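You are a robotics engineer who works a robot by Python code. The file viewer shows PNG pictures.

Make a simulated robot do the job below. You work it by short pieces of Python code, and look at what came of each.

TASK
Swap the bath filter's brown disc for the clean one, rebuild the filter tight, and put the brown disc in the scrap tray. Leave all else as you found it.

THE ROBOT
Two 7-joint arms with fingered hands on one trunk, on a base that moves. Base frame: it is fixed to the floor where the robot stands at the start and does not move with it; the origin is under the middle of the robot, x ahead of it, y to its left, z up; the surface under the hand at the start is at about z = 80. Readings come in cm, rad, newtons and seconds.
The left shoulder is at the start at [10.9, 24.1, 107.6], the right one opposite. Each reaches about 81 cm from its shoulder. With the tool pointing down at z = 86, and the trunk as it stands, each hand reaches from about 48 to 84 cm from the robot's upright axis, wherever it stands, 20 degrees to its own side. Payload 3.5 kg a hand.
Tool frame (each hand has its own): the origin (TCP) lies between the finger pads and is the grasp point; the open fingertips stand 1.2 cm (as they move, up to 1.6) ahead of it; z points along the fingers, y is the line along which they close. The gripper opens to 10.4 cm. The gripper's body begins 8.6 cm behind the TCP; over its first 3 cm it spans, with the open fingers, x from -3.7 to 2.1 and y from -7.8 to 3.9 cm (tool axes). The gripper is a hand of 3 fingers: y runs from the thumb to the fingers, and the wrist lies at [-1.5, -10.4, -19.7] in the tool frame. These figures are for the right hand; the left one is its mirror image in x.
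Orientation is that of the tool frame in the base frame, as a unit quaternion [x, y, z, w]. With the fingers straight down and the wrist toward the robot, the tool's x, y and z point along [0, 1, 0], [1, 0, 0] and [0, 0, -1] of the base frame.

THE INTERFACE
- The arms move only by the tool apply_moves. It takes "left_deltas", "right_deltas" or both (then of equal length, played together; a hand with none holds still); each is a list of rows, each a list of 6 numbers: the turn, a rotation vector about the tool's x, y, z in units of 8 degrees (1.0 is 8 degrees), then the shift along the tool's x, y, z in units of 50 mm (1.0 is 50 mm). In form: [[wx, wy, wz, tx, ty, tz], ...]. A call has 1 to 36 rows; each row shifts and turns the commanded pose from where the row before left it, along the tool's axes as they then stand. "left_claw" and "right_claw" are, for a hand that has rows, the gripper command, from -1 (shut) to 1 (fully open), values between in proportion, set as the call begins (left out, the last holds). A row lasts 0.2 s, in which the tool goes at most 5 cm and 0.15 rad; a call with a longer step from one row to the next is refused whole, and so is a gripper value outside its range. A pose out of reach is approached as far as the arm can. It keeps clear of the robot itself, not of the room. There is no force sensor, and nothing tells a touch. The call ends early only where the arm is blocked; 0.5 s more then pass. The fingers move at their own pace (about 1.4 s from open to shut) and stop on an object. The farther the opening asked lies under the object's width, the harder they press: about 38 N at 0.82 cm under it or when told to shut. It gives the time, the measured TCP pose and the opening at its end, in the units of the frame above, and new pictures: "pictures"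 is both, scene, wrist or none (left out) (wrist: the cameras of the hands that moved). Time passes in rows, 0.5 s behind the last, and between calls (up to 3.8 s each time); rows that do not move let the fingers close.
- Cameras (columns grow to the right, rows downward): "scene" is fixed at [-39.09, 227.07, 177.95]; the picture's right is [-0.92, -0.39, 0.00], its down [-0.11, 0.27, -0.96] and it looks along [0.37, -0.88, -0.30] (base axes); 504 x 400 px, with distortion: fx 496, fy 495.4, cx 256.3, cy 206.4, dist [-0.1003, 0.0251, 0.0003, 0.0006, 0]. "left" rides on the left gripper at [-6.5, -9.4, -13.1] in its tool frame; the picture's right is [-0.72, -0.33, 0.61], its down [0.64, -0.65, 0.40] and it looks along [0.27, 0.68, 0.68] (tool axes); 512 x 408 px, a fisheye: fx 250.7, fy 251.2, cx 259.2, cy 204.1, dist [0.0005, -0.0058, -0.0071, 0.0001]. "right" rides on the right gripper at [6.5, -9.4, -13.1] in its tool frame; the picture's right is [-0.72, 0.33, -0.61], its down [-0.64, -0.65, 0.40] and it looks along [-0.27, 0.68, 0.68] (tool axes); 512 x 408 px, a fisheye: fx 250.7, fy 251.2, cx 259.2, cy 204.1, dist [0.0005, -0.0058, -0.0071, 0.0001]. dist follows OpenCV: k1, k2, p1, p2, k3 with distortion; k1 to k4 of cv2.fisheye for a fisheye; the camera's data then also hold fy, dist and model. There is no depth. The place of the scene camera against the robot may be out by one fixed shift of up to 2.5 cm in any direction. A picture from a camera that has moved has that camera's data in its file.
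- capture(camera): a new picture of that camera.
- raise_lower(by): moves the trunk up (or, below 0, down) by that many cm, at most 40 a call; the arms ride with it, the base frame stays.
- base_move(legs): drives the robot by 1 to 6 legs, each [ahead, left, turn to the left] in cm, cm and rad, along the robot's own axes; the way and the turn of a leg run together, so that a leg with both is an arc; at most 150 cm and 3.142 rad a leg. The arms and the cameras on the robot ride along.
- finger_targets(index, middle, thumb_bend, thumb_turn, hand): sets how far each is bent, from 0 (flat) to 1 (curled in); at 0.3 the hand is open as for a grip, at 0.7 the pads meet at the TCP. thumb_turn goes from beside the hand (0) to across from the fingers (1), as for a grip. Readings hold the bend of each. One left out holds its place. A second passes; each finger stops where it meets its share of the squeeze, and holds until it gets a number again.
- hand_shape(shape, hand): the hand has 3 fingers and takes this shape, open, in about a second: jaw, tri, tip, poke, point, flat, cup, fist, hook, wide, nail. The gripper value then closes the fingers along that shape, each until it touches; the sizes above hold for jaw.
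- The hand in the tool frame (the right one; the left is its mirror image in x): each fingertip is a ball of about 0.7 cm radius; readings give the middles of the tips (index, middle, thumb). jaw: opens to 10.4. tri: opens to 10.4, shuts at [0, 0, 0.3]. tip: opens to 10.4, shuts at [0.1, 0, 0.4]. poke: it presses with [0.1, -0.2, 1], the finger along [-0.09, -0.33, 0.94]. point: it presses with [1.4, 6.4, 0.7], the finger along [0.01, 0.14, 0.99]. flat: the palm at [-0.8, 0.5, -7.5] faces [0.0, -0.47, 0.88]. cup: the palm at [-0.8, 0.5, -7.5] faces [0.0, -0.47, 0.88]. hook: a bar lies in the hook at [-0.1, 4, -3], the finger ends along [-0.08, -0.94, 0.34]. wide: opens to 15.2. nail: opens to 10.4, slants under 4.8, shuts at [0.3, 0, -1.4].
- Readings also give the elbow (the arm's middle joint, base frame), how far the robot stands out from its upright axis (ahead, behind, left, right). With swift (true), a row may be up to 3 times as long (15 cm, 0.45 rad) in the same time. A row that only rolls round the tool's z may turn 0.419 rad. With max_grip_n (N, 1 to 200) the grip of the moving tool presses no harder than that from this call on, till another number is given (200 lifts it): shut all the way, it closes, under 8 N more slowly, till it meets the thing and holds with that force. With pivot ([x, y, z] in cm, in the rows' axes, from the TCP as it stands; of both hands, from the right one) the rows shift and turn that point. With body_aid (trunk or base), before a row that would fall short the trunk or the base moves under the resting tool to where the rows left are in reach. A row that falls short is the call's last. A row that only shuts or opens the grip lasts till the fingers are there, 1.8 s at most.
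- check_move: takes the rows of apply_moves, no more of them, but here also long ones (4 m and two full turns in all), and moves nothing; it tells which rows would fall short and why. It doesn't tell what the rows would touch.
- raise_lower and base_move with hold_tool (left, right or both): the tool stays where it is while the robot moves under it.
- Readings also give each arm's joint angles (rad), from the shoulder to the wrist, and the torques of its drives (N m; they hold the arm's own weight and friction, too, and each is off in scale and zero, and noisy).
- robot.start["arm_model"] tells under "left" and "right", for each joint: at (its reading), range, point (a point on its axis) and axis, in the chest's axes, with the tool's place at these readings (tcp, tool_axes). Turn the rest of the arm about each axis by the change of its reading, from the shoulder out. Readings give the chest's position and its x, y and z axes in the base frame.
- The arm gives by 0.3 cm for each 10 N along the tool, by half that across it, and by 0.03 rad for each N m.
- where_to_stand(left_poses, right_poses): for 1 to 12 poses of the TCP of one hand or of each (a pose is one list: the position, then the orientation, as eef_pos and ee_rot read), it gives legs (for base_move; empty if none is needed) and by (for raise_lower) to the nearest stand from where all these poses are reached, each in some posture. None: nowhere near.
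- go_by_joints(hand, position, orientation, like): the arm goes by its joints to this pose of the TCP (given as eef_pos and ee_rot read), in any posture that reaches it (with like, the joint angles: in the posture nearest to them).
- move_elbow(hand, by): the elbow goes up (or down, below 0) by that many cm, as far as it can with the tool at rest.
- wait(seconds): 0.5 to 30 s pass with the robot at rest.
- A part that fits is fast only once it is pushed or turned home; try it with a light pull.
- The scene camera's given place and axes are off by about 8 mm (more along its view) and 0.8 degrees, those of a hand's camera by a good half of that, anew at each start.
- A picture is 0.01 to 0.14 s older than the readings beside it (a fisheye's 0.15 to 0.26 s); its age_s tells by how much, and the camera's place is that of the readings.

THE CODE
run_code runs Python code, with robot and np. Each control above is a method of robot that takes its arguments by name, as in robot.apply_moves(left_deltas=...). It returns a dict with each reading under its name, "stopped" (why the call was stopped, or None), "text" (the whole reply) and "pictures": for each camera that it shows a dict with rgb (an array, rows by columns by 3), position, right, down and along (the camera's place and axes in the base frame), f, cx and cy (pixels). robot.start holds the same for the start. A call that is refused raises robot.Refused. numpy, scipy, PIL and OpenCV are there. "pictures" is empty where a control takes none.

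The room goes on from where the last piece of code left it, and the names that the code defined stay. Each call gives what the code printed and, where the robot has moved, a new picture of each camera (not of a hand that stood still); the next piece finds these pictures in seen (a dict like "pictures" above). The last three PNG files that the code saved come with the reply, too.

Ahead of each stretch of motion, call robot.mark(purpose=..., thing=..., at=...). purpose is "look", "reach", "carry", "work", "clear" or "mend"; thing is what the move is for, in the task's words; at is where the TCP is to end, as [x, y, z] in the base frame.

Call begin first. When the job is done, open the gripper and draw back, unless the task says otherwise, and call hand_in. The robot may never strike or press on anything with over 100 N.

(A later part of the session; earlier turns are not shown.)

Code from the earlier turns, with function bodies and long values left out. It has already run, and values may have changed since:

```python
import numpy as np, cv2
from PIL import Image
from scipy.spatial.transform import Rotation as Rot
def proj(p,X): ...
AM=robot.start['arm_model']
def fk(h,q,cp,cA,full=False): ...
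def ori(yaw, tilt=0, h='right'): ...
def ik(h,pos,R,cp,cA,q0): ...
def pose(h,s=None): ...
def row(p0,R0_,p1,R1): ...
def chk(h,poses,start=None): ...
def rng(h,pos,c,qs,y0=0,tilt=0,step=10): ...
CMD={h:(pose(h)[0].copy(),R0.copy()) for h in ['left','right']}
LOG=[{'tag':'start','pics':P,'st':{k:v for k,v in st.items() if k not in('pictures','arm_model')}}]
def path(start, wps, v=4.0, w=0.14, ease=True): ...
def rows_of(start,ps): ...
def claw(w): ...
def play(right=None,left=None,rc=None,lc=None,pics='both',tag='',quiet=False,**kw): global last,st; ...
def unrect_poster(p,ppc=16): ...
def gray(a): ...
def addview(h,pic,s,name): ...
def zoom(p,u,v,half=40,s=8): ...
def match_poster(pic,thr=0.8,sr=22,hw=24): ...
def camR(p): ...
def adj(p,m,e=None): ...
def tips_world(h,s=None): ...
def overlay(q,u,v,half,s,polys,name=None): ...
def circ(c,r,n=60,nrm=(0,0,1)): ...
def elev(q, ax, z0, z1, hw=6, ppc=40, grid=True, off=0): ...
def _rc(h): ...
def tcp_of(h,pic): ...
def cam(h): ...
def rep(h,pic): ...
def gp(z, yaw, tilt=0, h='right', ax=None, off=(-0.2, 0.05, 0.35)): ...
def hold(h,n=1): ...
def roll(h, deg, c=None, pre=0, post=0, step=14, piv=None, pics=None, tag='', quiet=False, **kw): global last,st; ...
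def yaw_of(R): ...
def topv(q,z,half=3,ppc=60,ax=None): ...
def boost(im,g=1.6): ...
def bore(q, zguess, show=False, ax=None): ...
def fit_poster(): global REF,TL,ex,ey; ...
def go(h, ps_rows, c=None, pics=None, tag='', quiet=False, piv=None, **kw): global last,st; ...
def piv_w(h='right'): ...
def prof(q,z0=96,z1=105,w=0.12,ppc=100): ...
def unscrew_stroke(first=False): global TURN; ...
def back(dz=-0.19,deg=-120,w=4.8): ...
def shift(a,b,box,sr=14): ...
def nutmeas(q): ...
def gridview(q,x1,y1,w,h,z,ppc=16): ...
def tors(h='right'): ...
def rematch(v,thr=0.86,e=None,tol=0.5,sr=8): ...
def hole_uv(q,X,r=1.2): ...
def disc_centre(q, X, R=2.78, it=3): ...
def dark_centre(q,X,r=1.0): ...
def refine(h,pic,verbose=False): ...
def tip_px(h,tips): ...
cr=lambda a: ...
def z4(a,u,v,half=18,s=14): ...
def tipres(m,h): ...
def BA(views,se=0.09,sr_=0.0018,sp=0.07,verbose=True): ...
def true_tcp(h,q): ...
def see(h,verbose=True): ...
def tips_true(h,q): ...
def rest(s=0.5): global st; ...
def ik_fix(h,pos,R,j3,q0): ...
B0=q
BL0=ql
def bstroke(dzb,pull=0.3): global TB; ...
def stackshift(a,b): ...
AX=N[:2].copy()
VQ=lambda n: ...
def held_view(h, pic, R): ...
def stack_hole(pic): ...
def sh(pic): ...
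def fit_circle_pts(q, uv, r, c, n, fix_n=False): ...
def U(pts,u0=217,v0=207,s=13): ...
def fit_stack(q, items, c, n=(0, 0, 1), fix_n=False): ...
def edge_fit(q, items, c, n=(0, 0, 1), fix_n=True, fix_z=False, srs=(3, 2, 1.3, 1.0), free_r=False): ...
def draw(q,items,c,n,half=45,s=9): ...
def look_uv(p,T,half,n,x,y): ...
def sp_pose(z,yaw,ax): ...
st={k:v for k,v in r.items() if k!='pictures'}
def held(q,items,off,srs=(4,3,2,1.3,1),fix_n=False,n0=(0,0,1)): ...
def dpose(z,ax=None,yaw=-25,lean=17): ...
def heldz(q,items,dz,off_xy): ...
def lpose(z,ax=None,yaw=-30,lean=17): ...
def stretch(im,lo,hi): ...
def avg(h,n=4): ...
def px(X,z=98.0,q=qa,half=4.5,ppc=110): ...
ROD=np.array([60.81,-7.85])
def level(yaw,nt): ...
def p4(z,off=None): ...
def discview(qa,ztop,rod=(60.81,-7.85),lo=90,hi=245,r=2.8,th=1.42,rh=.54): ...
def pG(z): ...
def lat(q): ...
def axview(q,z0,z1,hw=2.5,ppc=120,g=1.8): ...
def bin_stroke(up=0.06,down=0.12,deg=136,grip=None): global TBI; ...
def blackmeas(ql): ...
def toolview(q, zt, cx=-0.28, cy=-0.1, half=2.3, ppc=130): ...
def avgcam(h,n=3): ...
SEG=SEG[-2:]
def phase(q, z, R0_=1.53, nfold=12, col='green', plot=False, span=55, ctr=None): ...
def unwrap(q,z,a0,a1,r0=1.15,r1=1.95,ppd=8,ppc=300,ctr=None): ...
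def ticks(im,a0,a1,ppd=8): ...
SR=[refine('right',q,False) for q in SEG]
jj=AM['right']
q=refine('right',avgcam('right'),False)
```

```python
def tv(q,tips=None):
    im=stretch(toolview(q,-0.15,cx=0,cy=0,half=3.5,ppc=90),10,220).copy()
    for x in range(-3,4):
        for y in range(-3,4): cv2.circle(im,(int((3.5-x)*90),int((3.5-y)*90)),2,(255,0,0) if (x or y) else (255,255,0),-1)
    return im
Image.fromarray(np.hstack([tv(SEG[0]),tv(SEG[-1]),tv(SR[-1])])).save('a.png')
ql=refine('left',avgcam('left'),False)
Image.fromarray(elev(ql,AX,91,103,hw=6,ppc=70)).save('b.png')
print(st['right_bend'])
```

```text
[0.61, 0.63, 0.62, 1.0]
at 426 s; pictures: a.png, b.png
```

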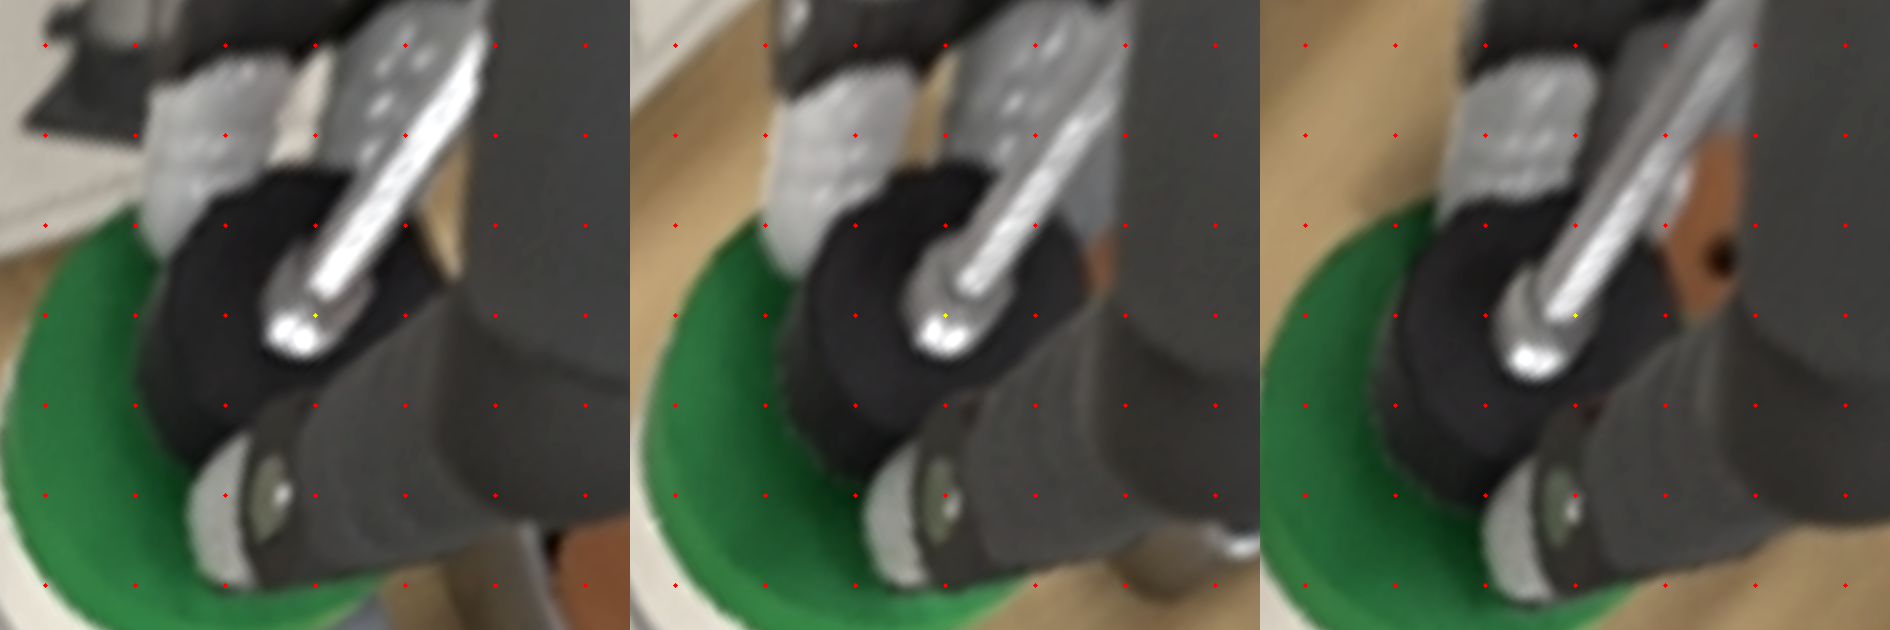

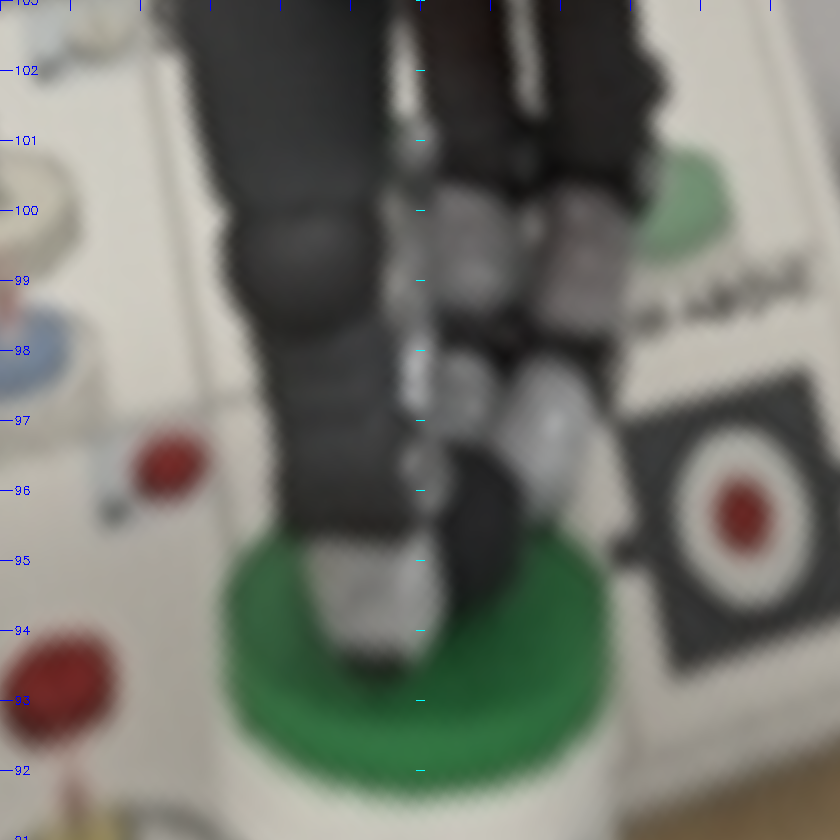

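```python
ent=[L for L in LOG if L['tag'] in('tighten','firm')][-4:]
for q,L in zip(SR,ent):
    p,R=true_tcp('right',q);pc,Rc=L['cmd']['right']
    print(round(yaw_of(Rc),1),'rot',np.degrees(Rot.from_matrix(R@Rc.T).as_rotvec()).round(2),'tool-frame shift',(Rc.T@(p-pc)).round(2),L['st']['right_joint angles'],L['st']['right_joint torques'])
def jac(h,s):
    m=AM[h];qs=np.array(s[h+'_joint angles'])-np.array(m['at']);C=np.array(s['chest axes']).T
    R=np.eye(3);t=np.zeros(3);ax=[];pt=[]
    for a,p,d in zip(m['axis'],m['point'],qs):
        a=R@np.array(a);p=R@np.array(p)+t;ax.append(a);pt.append(p);Q=Rot.from_rotvec(a/np.linalg.norm(a)*d).as_matrix();R=Q@R;t=Q@(t-p)+p
    tcp=R@np.array(m['tcp'])+t
    return np.array([np.r_[C@np.cross(a,(tcp-p)/100),C@a] for a,p in zip(ax,pt)])
J=jac('right',st);print(J.round(3))
Rm=CMD['right'][1];print('j7 in tool: lever',(Rm.T@J[6,:3]).round(3),'axis',(Rm.T@J[6,3:]).round(3))
```

```text
-31.0 rot [0.08 0.14 0.52] tool-frame shift [ 0.11 -0.04 -0.02] [2.204, 0.248, -1.815, 1.531, -1.827, 1.58, -1.346] [16.37, 3.66, 4.06, -2.53, -1.38, 0.77, 0.11]
-46.0 rot [ 0.32 -0.12  0.28] tool-frame shift [ 0.13 -0.18 -0.03] [2.192, 0.157, -1.822, 1.398, -1.772, 1.707, -1.176] [16.1, 5.25, 2.85, -2.37, -0.82, 1.33, 0.11]
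-56.0 rot [ 0.05 -0.34  1.19] tool-frame shift [ 0.3  -0.09  0.  ] [2.178, 0.084, -1.829, 1.278, -1.731, 1.791, -1.079] [15.29, 5.24, 2.06, -2.09, -0.05, 1.65, 0.05]
-64.0 rot [ 0.19 -0.38  0.68] tool-frame shift [ 0.15  0.08 -0.06] [2.168, 0.052, -1.831, 1.208, -1.698, 1.852, -0.991] [15.57, 3.77, 2.75, -1.81, 0.24, 1.44, 0.07]
[[ 0.116  0.     0.5   -0.    -1.     0.001]
 [ 0.151 -0.432  0.054  0.338 -0.001 -0.941]
 [-0.048  0.278  0.176  0.94  -0.052  0.337]
 [-0.19   0.128 -0.101 -0.314  0.258  0.914]
 [-0.182  0.085 -0.094  0.459  0.884 -0.091]
 [-0.114 -0.186  0.046 -0.785  0.355 -0.508]
 [ 0.037  0.005  0.009  0.273 -0.538 -0.797]]
j7 in tool: lever [ 0.035  0.012 -0.009] axis [0.009 0.604 0.797]
at 426 s; pictures: none, as the robot has not moved
```

```python
d=np.array([60.80,-7.90,piv_w()[2]])-piv_w();print(d)
go('right',[('w',1),('d',d),('r',(30,15))],c=claw(4.3),tag='back')
go('right',[('w',2)],c=-1,tag='grip',max_grip_n=38);print(tors())
SR2=[refine('right',avgcam('right'),False)]
def lagrep(q):
    p,R=true_tcp('right',q);pc,Rc=CMD['right'];print('   lag',np.degrees(Rot.from_matrix(R@Rc.T).as_rotvec()).round(2),'shift',(Rc.T@(p-pc)).round(2))
lagrep(SR2[-1])
for dg in (12,6):
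    go('right',[('r',(-dg,6)),('w',1)],tag='firm');SR2.append(refine('right',avgcam('right'),False));lagrep(SR2[-1])
    if st['right_fingertips'][2][0]<-0.42 or st['right_width']<1.9: break
Image.fromarray(np.vstack([ticks(stretch(unwrap(q,95.2,0,150),15,120),0,150) for q in SR2])).save('a.png')
Image.fromarray(np.hstack([tv(q) for q in SR2])).save('b.png')
```

```text
[0.22676523 0.15112543 0.        ]
back right yaw -33.9 pos [60.94 -8.03 95.9 ] err [-0.04 -0.3  -0.09] rot [0.  0.2 0.1] w 4.29 [[0.6, 2.88, 0.35], [-1.13, 2.83, 0.4], [0.04, -2.8, 0.25]]
grip right yaw -33.9 pos [61.1  -7.77 95.98] err [ 0.12 -0.04 -0.01] rot [0.1 0.1 0.1] w 2.2 [[0.3, 1.94, 0.38], [-1.05, 1.78, 0.43], [-0.08, -1.84, 0.29]]
[16.27, 2.55, 4.87, -1.88, -0.27, 0.83, 0.0]
   lag [0.12 0.08 0.06] shift [0.05 0.1  0.09]
firm right yaw -46.0 pos [61.08 -7.79 95.97] err [ 0.07 -0.01 -0.02] rot [ 0.1 -0.1  0. ] w 1.96 [[0.82, 1.64, 0.39], [-0.94, 1.88, 0.4], [-0.24, -1.85, 0.14]]
   lag [ 0.24 -0.03  0.2 ] shift [0.1  0.03 0.09]
firm right yaw -52.1 pos [61.15 -7.77 95.96] err [ 0.12  0.03 -0.03] rot [ 0.2  0.2 -0.1] w 1.92 [[0.91, 1.62, 0.34], [-0.94, 1.88, 0.4], [-0.51, -1.9, 0.2]]
   lag [ 0.27 -0.12  0.94] shift [0.13 0.02 0.06]
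at 431 s; pictures: scene, right, a.png, b.png
```

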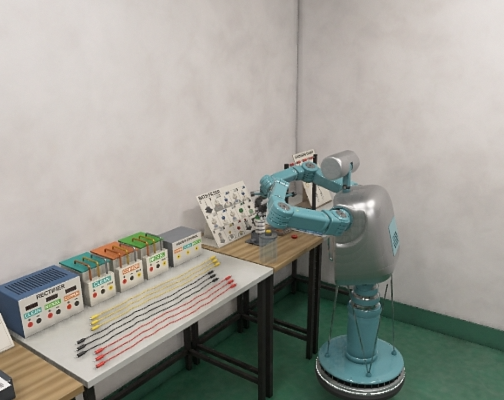

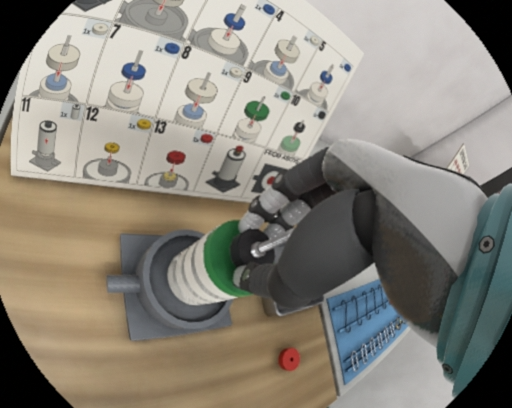

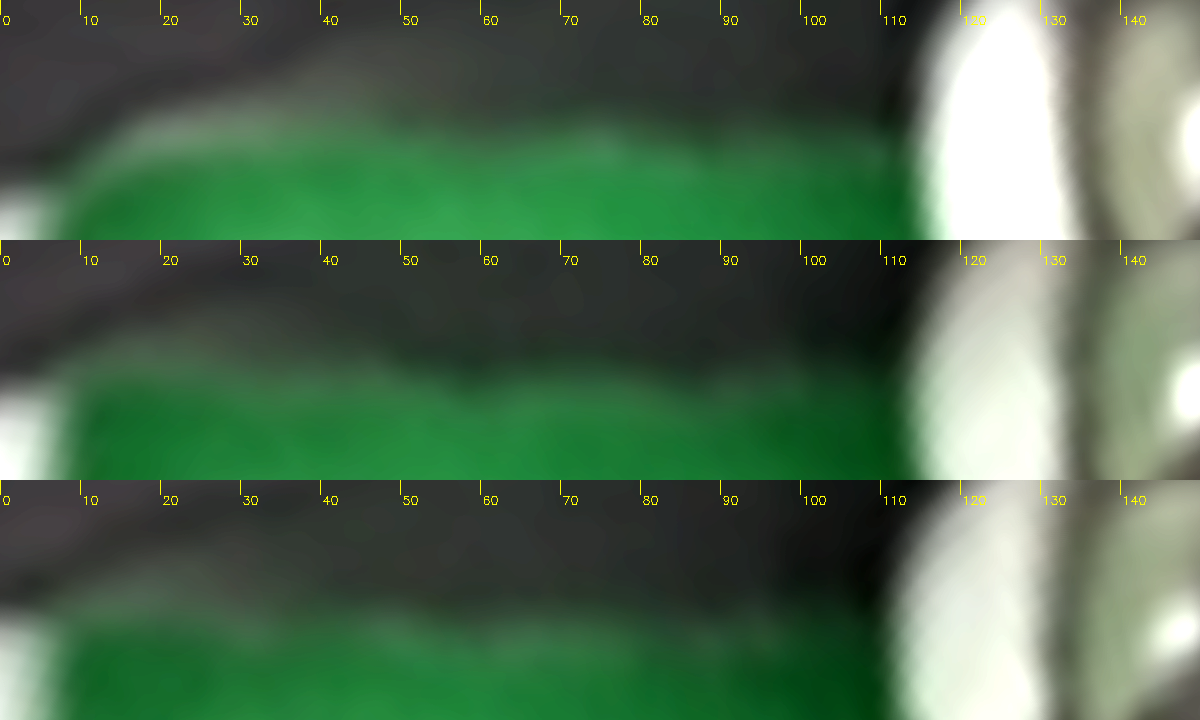

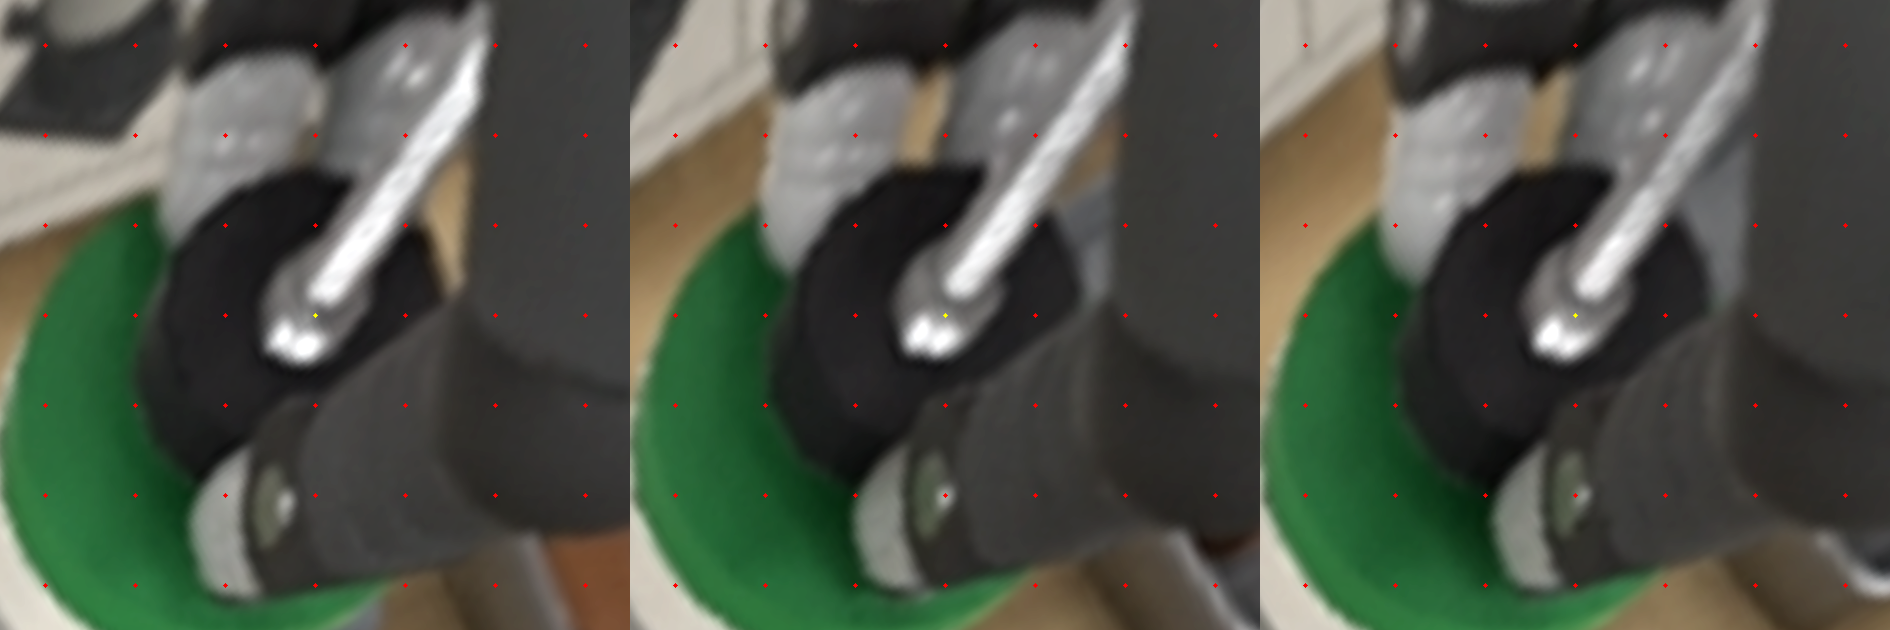

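```python
go('right',[('r',(-6,3)),('w',1)],tag='firm',piv=(-0.3,-1.2,0.35));SR2.append(refine('right',avgcam('right'),False));lagrep(SR2[-1]);print(tors())
Image.fromarray(np.vstack([ticks(stretch(unwrap(q,95.2,0,150),15,120),0,150) for q in SR2[-3:]])).save('a.png')
Image.fromarray(np.hstack([tv(q) for q in SR2[-2:]])).save('b.png')
```

```text
firm right yaw -57.1 pos [61.13 -7.81 95.96] err [ 0.19  0.09 -0.03] rot [ 0.2 -0.2  0.9] w 1.9 [[1.03, 1.61, 0.3], [-0.94, 1.88, 0.4], [-0.51, -1.9, 0.2]]
   lag [ 0.23 -0.06  2.27] shift [ 0.25 -0.02  0.1 ]
[16.08, 3.41, 3.67, -2.09, 0.09, 1.17, 0.35]
at 432 s; pictures: scene, right, a.png, b.png
```

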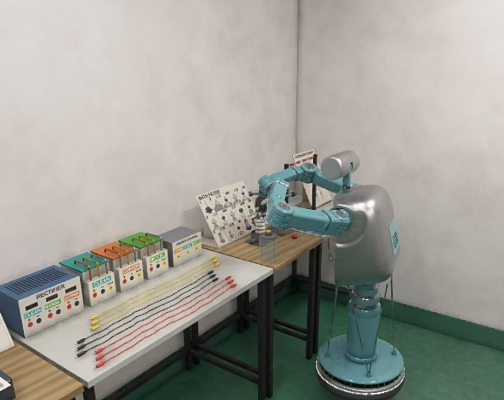

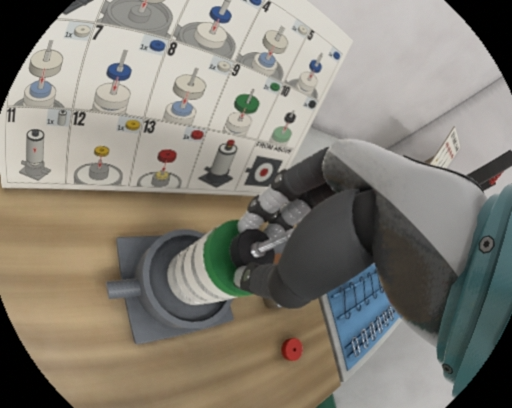

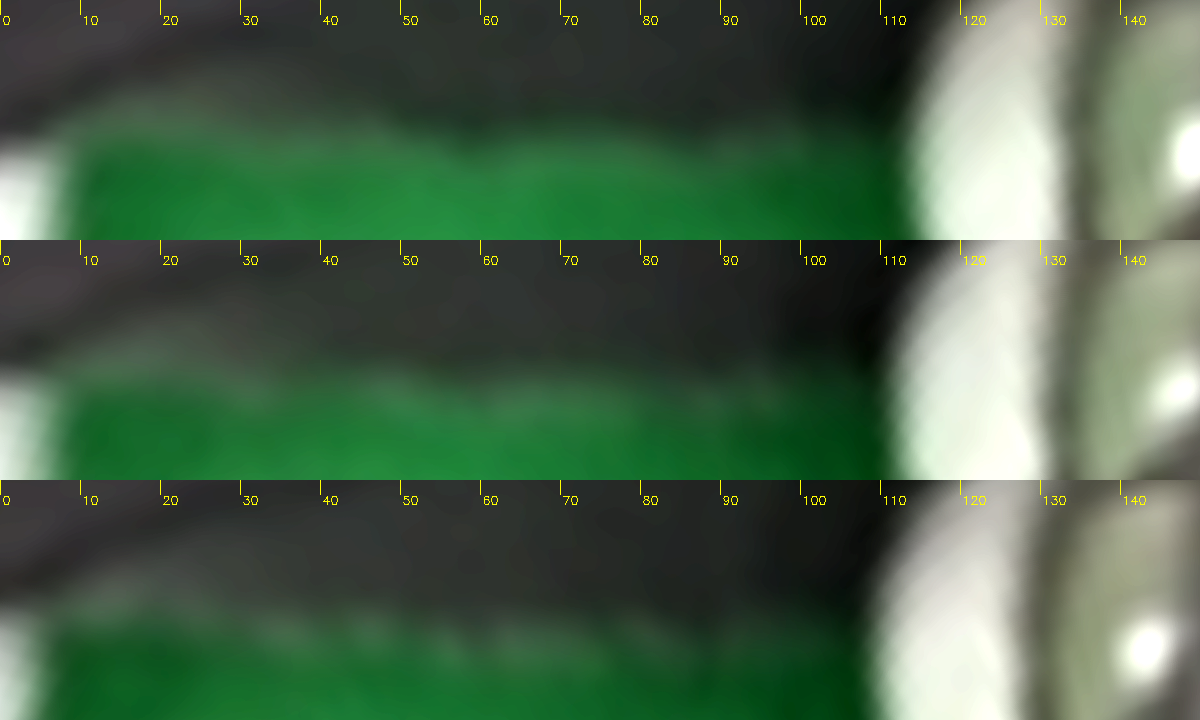

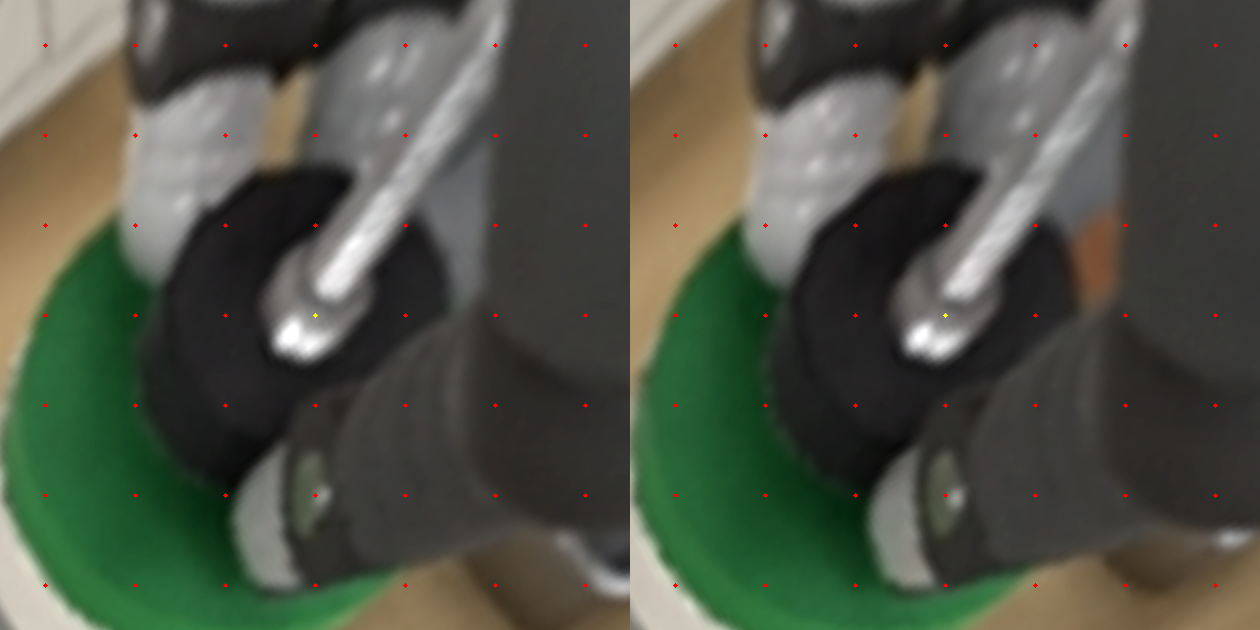

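```python
robot.mark(purpose='clear',thing='black nut, tight',at=[60.9,-7.8,103.5])
go('right',[('w',1)],c=claw(5.2),tag='open')
p,R=CMD['right']
R10=ori(10)
robot.mark(purpose='reach',thing='red nut',at=[44.9,-19.1,84.7])
wps=[(np.r_[p[:2],103.2],R),(np.array([55,-11,104.5]),ori(-30)),(np.array([46,-18,95.]),ori(2)),(np.array([44.9,-19.1,84.7]),R10)]
print(chk('right',wps,CMD['right'])['text'])
ps=path(CMD['right'],wps,v=4.0,w=.14)
play(right=ps+[ps[-1]]*2,pics=None,tag='to red')
qr=see('right');ql=avg('left')
Image.fromarray(np.hstack([boost(elev(qr,AX,82,104,hw=7,ppc=40),1.3),elev(ql,AX,82,104,hw=5,ppc=40),elev(BL0,AX,82,104,hw=5,ppc=40)])).save('a.png')
print(blackmeas(ql),blackmeas(BL0))
WI=[(1.3,0,'all'),(0.34,0,'all'),(1.3,-0.6,'near')];HI=[(1.75,0,'all')]
cw,_,inf=edge_fit(ql,WI,(46.8,14.45,95.75),fix_z=True,srs=(5,3,2,1.3,1));print('washer',cw,inf)
ch,_,inf=edge_fit(ql,[(1.75,0,'near'),(1.75,-1.5,'near')],(46.8,14.45,95.15),fix_z=True,srs=(3,2,1.3,1));print('hub',ch,inf)
u=proj(ql,cw)
im=overlay(ql,int(u[0])+10,int(u[1]),55,9,[(circ(cw,1.3,60,(0,0,1)),(255,0,0)),(circ(cw,.34,20,(0,0,1)),(255,0,0)),(circ(ch,1.75,60,(0,0,1)),(0,255,0)),(circ(ch-[0,0,1.5],1.75,60,(0,0,1)),(0,255,0)),(circ(ch-[0,0,1.5],4.0,90,(0,0,1)),(0,255,255))]);(im if isinstance(im,Image.Image) else Image.fromarray(im)).save('b.png')
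```

```text
open right yaw -58.0 pos [60.93 -7.94 95.91] err [-0.01 -0.04 -0.08] rot [0.2 0.3 0. ] w 5.17 [[0.73, 3.34, 0.37], [-1.08, 3.23, 0.43], [-0.03, -3.35, 0.25]]
every row is in reach
right fingertips at the last pose, as now bent (base frame): [[48.1, -17.9, 84.3], [48.3, -19.7, 84.3], [41.5, -19.8, 84.5]]
to red right n 15 pos [ 44.93 -19.04  84.67] err [ 0.03  0.06 -0.03] rot [-0.1 -0.1 -0. ] w 5.21 [[0.71, 3.31, 0.37], [-1.08, 3.23, 0.43], [-0.03, -3.35, 0.25]]
refine 24 [ 0.06  0.03 -0.05] [-0.01 -0.    0.1 ]
 true right [ 44.83 -18.97  84.65] minus cmd [-0.07  0.13 -0.05] [-0.11 -0.08 -0.03]
(96.66, 94.14) (96.64, 94.14)
washer [46.96275749 14.56425385 95.75      ] {'n_pts': 162, 'inl': 133, 'scale': 1.0}
hub [46.93721425 14.57685937 95.15      ] {'n_pts': 52, 'inl': 50, 'scale': 1.0}
at 436 s; pictures: scene, right, a.png, b.png
```

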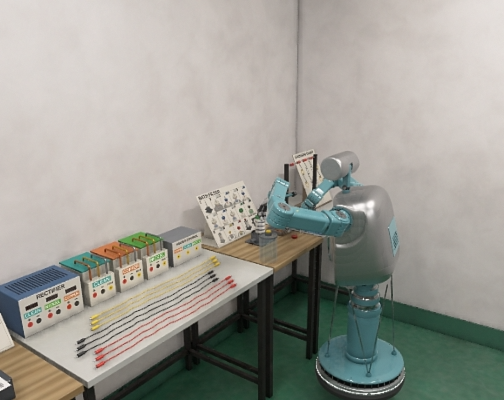

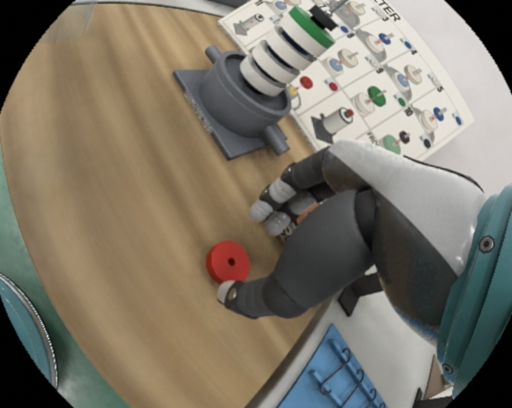

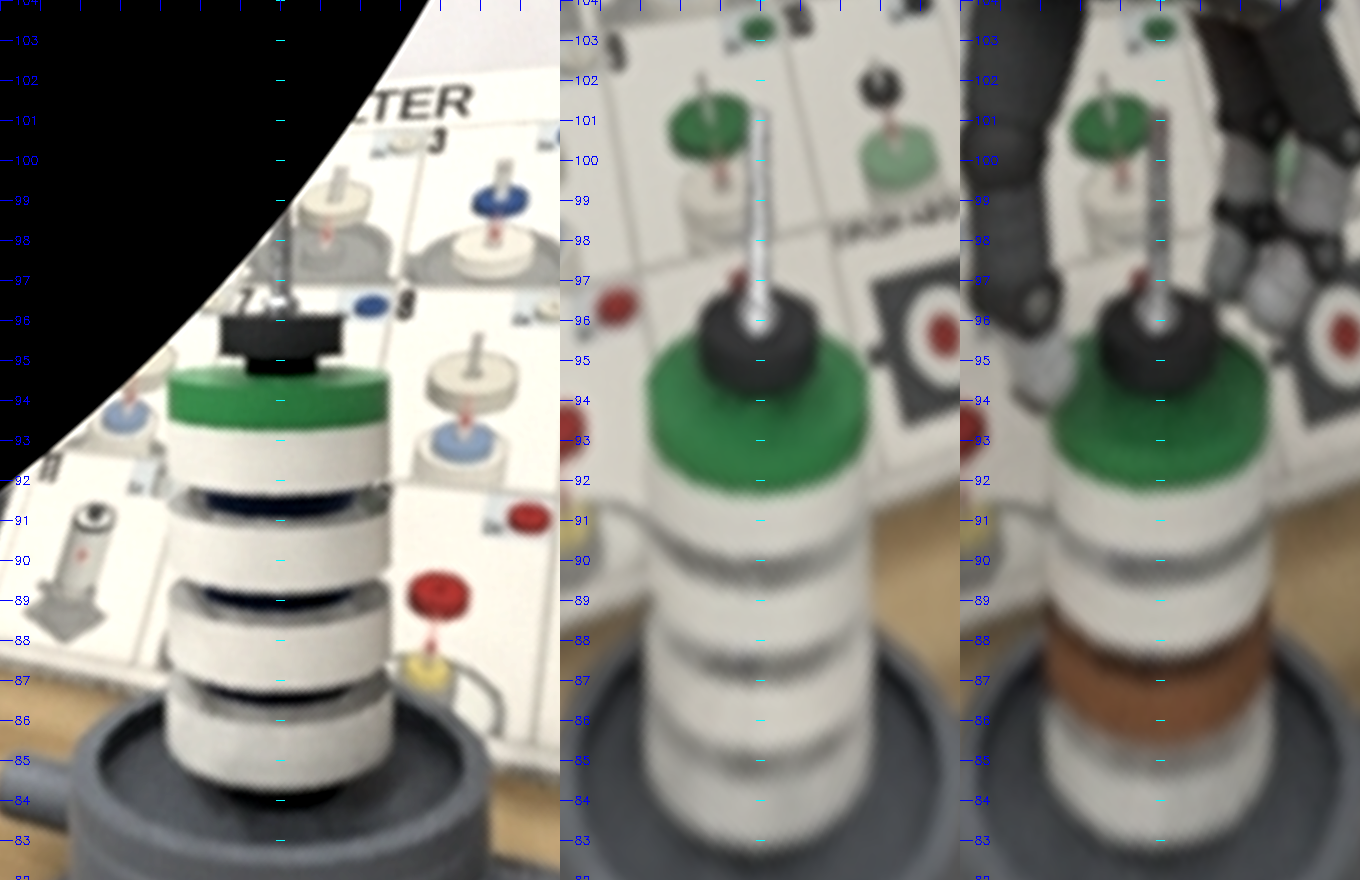

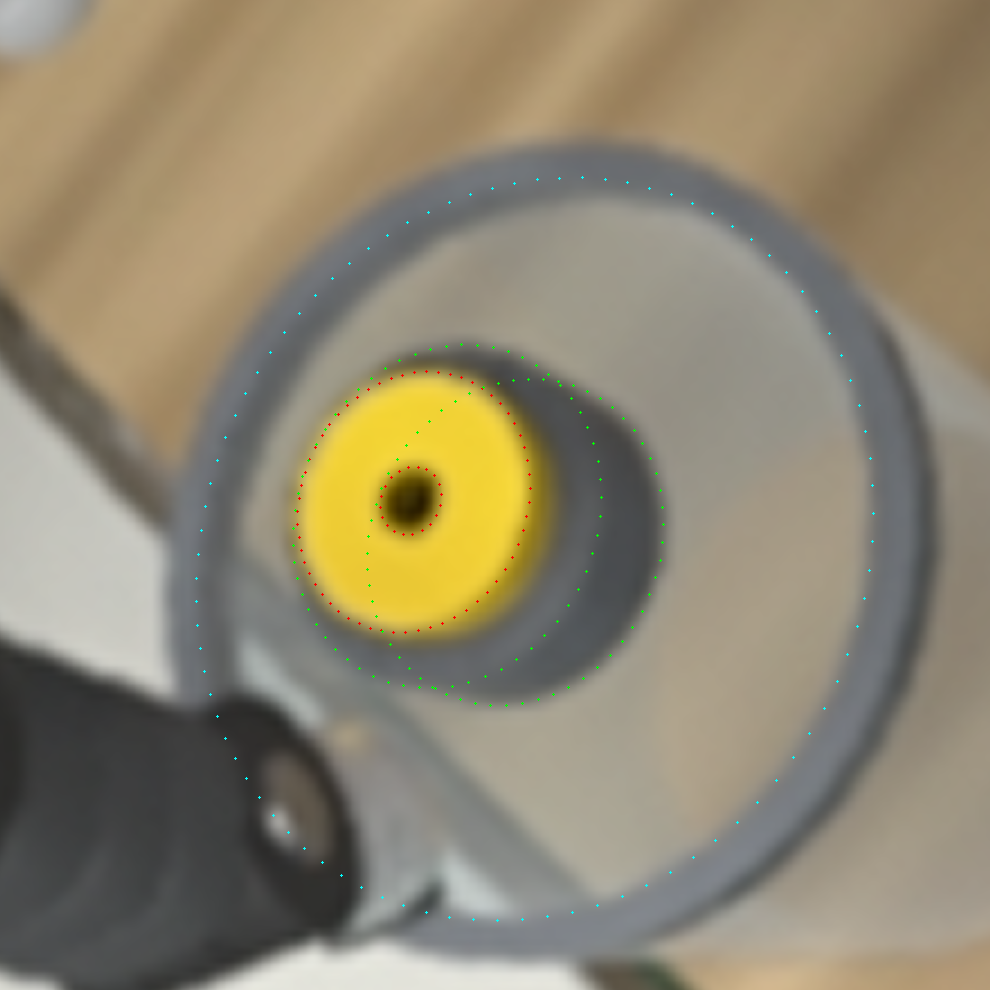

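```python
RB=ori(-30,0,'left')
p,R=CMD['left'];bias=ql['tcp']-p;print(bias)
pg=np.array([46.85,14.42,94.92])-bias*[1,1,0]
robot.mark(purpose='reach',thing='clear bowl with the yellow washer',at=list(map(float,pg)))
ps=path(CMD['left'],[(pg,RB)],v=2.2)
play(left=ps+[ps[-1]],lc=claw(5.3),pics=None,tag='bowl down');print(tors('left'))
ql=see('left')
c,_,inf=edge_fit(ql,WI,cw,fix_z=True);print(c,inf,'tool',ql['R'].T@(c-ql['tcp']))
u=proj(ql,c);Image.fromarray(zoom(ql,int(u[0]),int(u[1]),80,5)).save('a.png')
```

```text
[ 0.08471975 -0.06416864 -0.02937611]
bowl down left n 5 pos [46.72 14.5  94.91] err [-0.05  0.02 -0.01] rot [-0.  -0.2  0. ] w 5.32 [[-0.61, 3.25, 0.38], [1.16, 3.29, 0.37], [-0.03, -3.4, 0.33]]
[8.63, -2.29, 5.83, -2.68, -0.37, 0.5, 0.02]
refine 37 [-0.12  0.1  -0.08] [ 0.   -0.02  0.03]
 true left [46.8  14.49 94.96] minus cmd [0.04 0.   0.04] [ 0.03  0.05 -0.09]
[46.91212664 14.58659924 95.75      ] {'n_pts': 167, 'inl': 154, 'scale': 1.0} tool [ 0.14334882  0.04400477 -0.7875952 ]
at 438 s; pictures: scene, left, a.png
```

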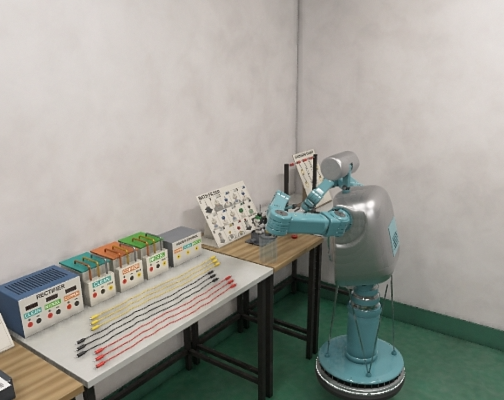

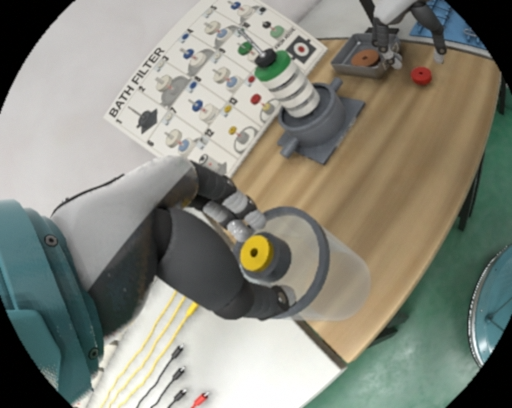

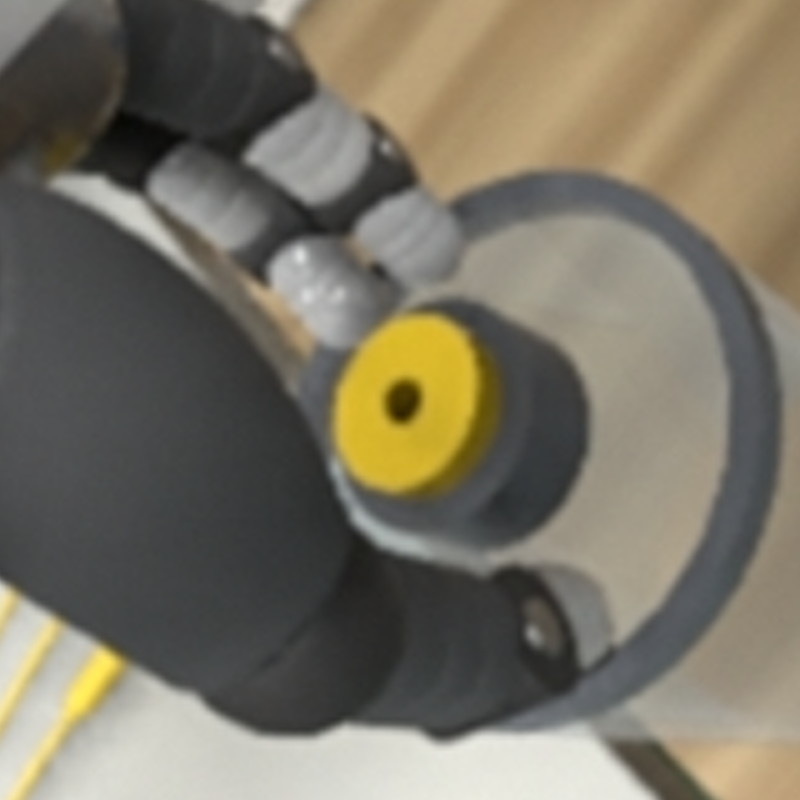

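```python
play(left=hold('left',1),lc=-1,pics=None,tag='bowl close',max_grip_n=25)
ft=st['left_fingertips'];print(ft)
assert 2.2<st['left_width']<3.2 and abs(ft[2][0])<0.4
p,R=CMD['left']
offW=np.array([0.14,-0.08,-0.79])
pT=np.r_[ROD,0]-RB@offW*[1,1,0]+[0,0.08,117.6]
robot.mark(purpose='carry',thing='clear bowl with the yellow washer, onto the filter',at=[float(pT[0]),float(pT[1]),99.15])
wps=[(p+[0,0,2.5],RB),(np.array([48.5,12,108.]),RB),(np.array([54,3.5,117.8]),RB),(pT+[-1,1.5,0.6],RB),(pT,RB)]
print(chk('left',wps,CMD['left'])['text'])
ps=path(CMD['left'],wps,v=3.0)
play(left=ps+[ps[-1]]*2,pics=None,tag='bowl over');print(tors('left'))
ql=see('left');qr=see('right')
c,ct=heldz(ql,WI,0.79,ROD)
Image.fromarray(ql['rgb']).resize((1024,816),Image.LANCZOS).save('a.png')
Image.fromarray(elev(ql,AX,80,122,hw=9,ppc=24)).save('b.png')
sc=robot.capture(camera='scene')['pictures']['scene']
u=proj(sc,np.r_[AX,101.]);Image.fromarray(zoom(sc,int(u[0]),int(u[1]),55,8)).save('c.png')
```

```text
bowl close left n 1 pos [46.73 14.51 94.87] err [-0.04  0.03 -0.05] rot [0. 0. 0.] w 2.73 [[-0.76, 1.9, 0.44], [1.09, 2.16, 0.42], [-0.03, -2.34, 0.3]]
[[-0.76, 1.9, 0.44], [1.09, 2.16, 0.42], [-0.03, -2.34, 0.3]]
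every row is in reach
left fingertips at the last pose, as now bent (base frame): [[62.1, -9.6, 117.2], [63.2, -8.1, 117.2], [58.8, -6.9, 117.3]]
bowl over left n 17 pos [ 60.87  -8.18 117.73] err [ 0.06 -0.25  0.13] rot [0. 0. 0.] w 2.48 [[-0.47, 1.89, 0.38], [1.11, 1.98, 0.42], [-0.07, -2.21, 0.29]]
[12.81, 4.26, 2.75, -2.11, -0.26, 0.94, 0.15]
refine 18 [-0.18  0.08 -0.07] [0.08 0.16 0.  ]
 true left [ 60.69  -8.15 117.71] minus cmd [-0.12 -0.22  0.11] [ 0.1   0.12 -0.11]
refine 24 [ 0.05  0.   -0.07] [-0.02 -0.01  0.11]
 true right [ 44.87 -19.    84.68] minus cmd [-0.03  0.1  -0.02] [-0.13 -0.11 -0.06]
 heldz [ 60.56  -7.75 118.5 ] tool [ 0.29 -0.31 -0.79] {'n_pts': 148, 'inl': 139, 'scale': 1.0}
at 443 s; pictures: scene, left, a.png, b.png, c.png
```

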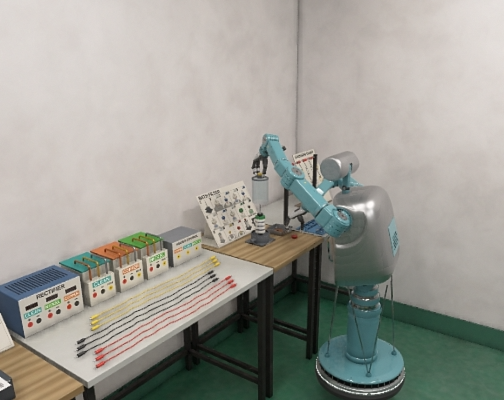

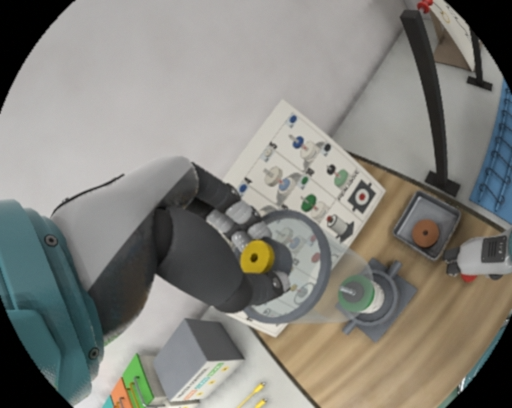

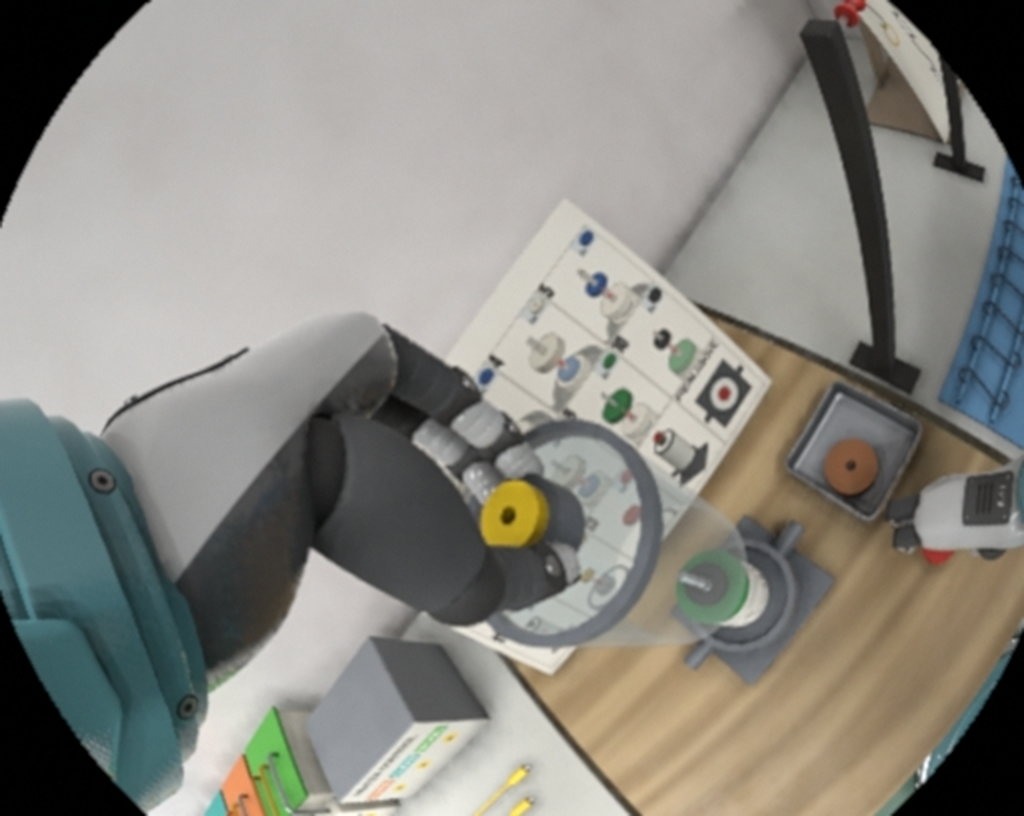

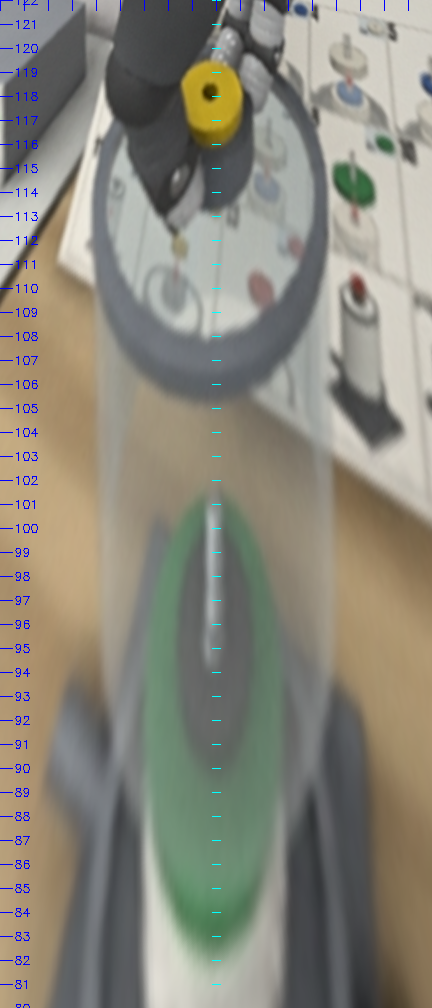

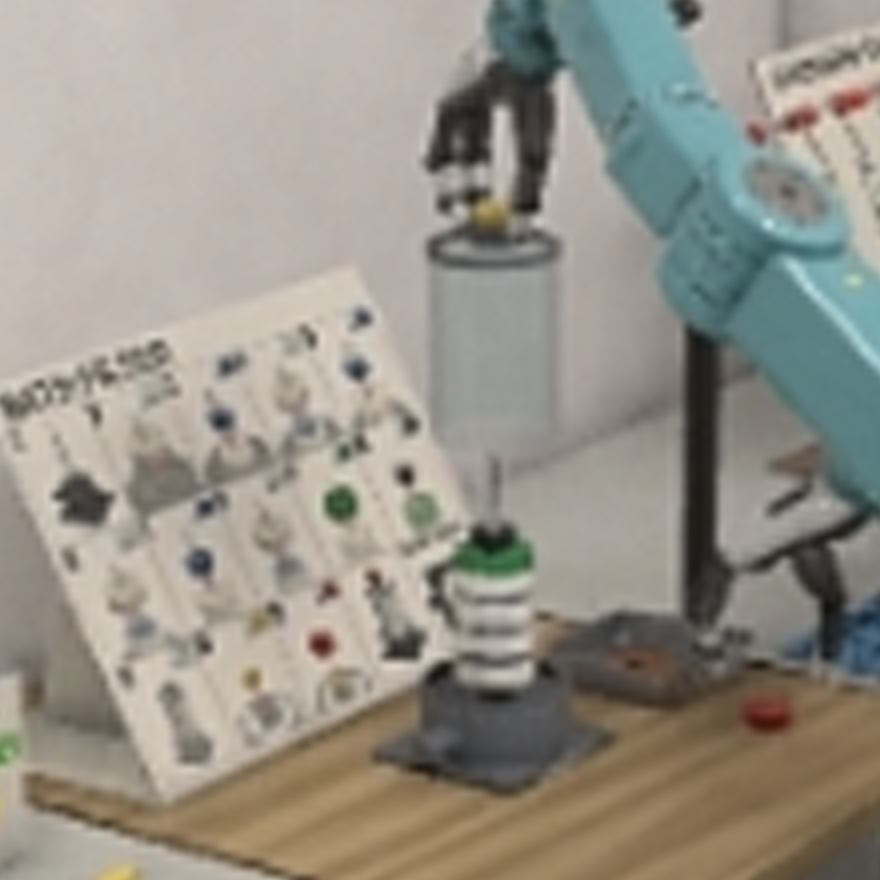

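```python
def ring_fit(q,c,r,z,part='all',srs=(4,3,2,1.3,1)):
    cc,n,inf=edge_fit(q,[(r,0,part)],np.r_[c[:2],z],fix_z=True,free_r=True,srs=srs);return cc.round(2),round(r*inf['scale'],3),inf['inl'],inf['n_pts']
print('standing',ring_fit(BL0,(46.85,14.55),4.4,93.65,'far'),ring_fit(BL0,(46.85,14.55),1.3,95.75))
qa=avg('left')
z=qa['tcp'][2]
LID=[(4.42,0,'far'),(4.42,-0.5,'near')]
cl_,nl_,inf=edge_fit(BL0,LID,(46.85,14.55,93.65),fix_z=True);print('lid standing',cl_,inf)
im1=draw(BL0,LID,cl_,(0,0,1),60,7)
cl2,nl2,inf=edge_fit(qa,LID,np.r_[60.65,-7.85,z-1.31],fix_z=True,srs=(5,3,2,1.3,1));print('lid',cl2,inf)
cl3,nl3,inf=edge_fit(qa,LID,cl2,fix_z=False,fix_n=False);print('lid free',cl3,nl3,inf)
ch2,_,inf=edge_fit(qa,[(1.75,0,'near'),(1.75,-1.5,'near')],np.r_[cl2[:2],z+0.19],fix_z=True);print('hub',ch2,inf)
cw2,_,inf=edge_fit(qa,WI,np.r_[c[:2],z+0.79],fix_z=True);print('washer',cw2,inf)
u=proj(qa,cl2)
im=overlay(qa,int(u[0])+20,int(u[1]),85,6,[(circ(cw2,1.3,60,(0,0,1)),(255,0,0)),(circ(cw2,.34,20,(0,0,1)),(255,0,0)),(circ(np.r_[cl2[:2],z+.19],1.75,60,(0,0,1)),(0,255,0)),(circ(cl2,1.75,60,(0,0,1)),(0,255,0)),(circ(cl2,4.42,120,(0,0,1)),(0,255,255)),(circ(np.r_[cl2[:2],z-15.0],4.35,90,(0,0,1)),(255,0,255))])
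Image.fromarray(im).save('b.png');Image.fromarray(im1).save('a.png')
```

```text
standing (array([46.96, 14.58, 93.65]), 4.431, 25, 29) (array([46.95, 14.58, 95.75]), 1.284, 72, 72)
lid standing [46.8129819  14.56974514 93.65      ] {'n_pts': 47, 'inl': 32, 'scale': 1.0}
lid [ 60.3662221   -7.77636439 116.39610652] {'n_pts': 37, 'inl': 31, 'scale': 1.0}
lid free [ 60.44552305  -7.81106277 116.18776728] [-0.00527811  0.07694513  0.99702136] {'n_pts': 43, 'inl': 40, 'scale': 1.0}
hub [ 60.50109836  -7.75301154 117.89610652] {'n_pts': 33, 'inl': 24, 'scale': 1.0}
washer [ 60.56660087  -7.75225807 118.49610652] {'n_pts': 149, 'inl': 136, 'scale': 1.0}
at 443 s; pictures: b.png, a.png
```

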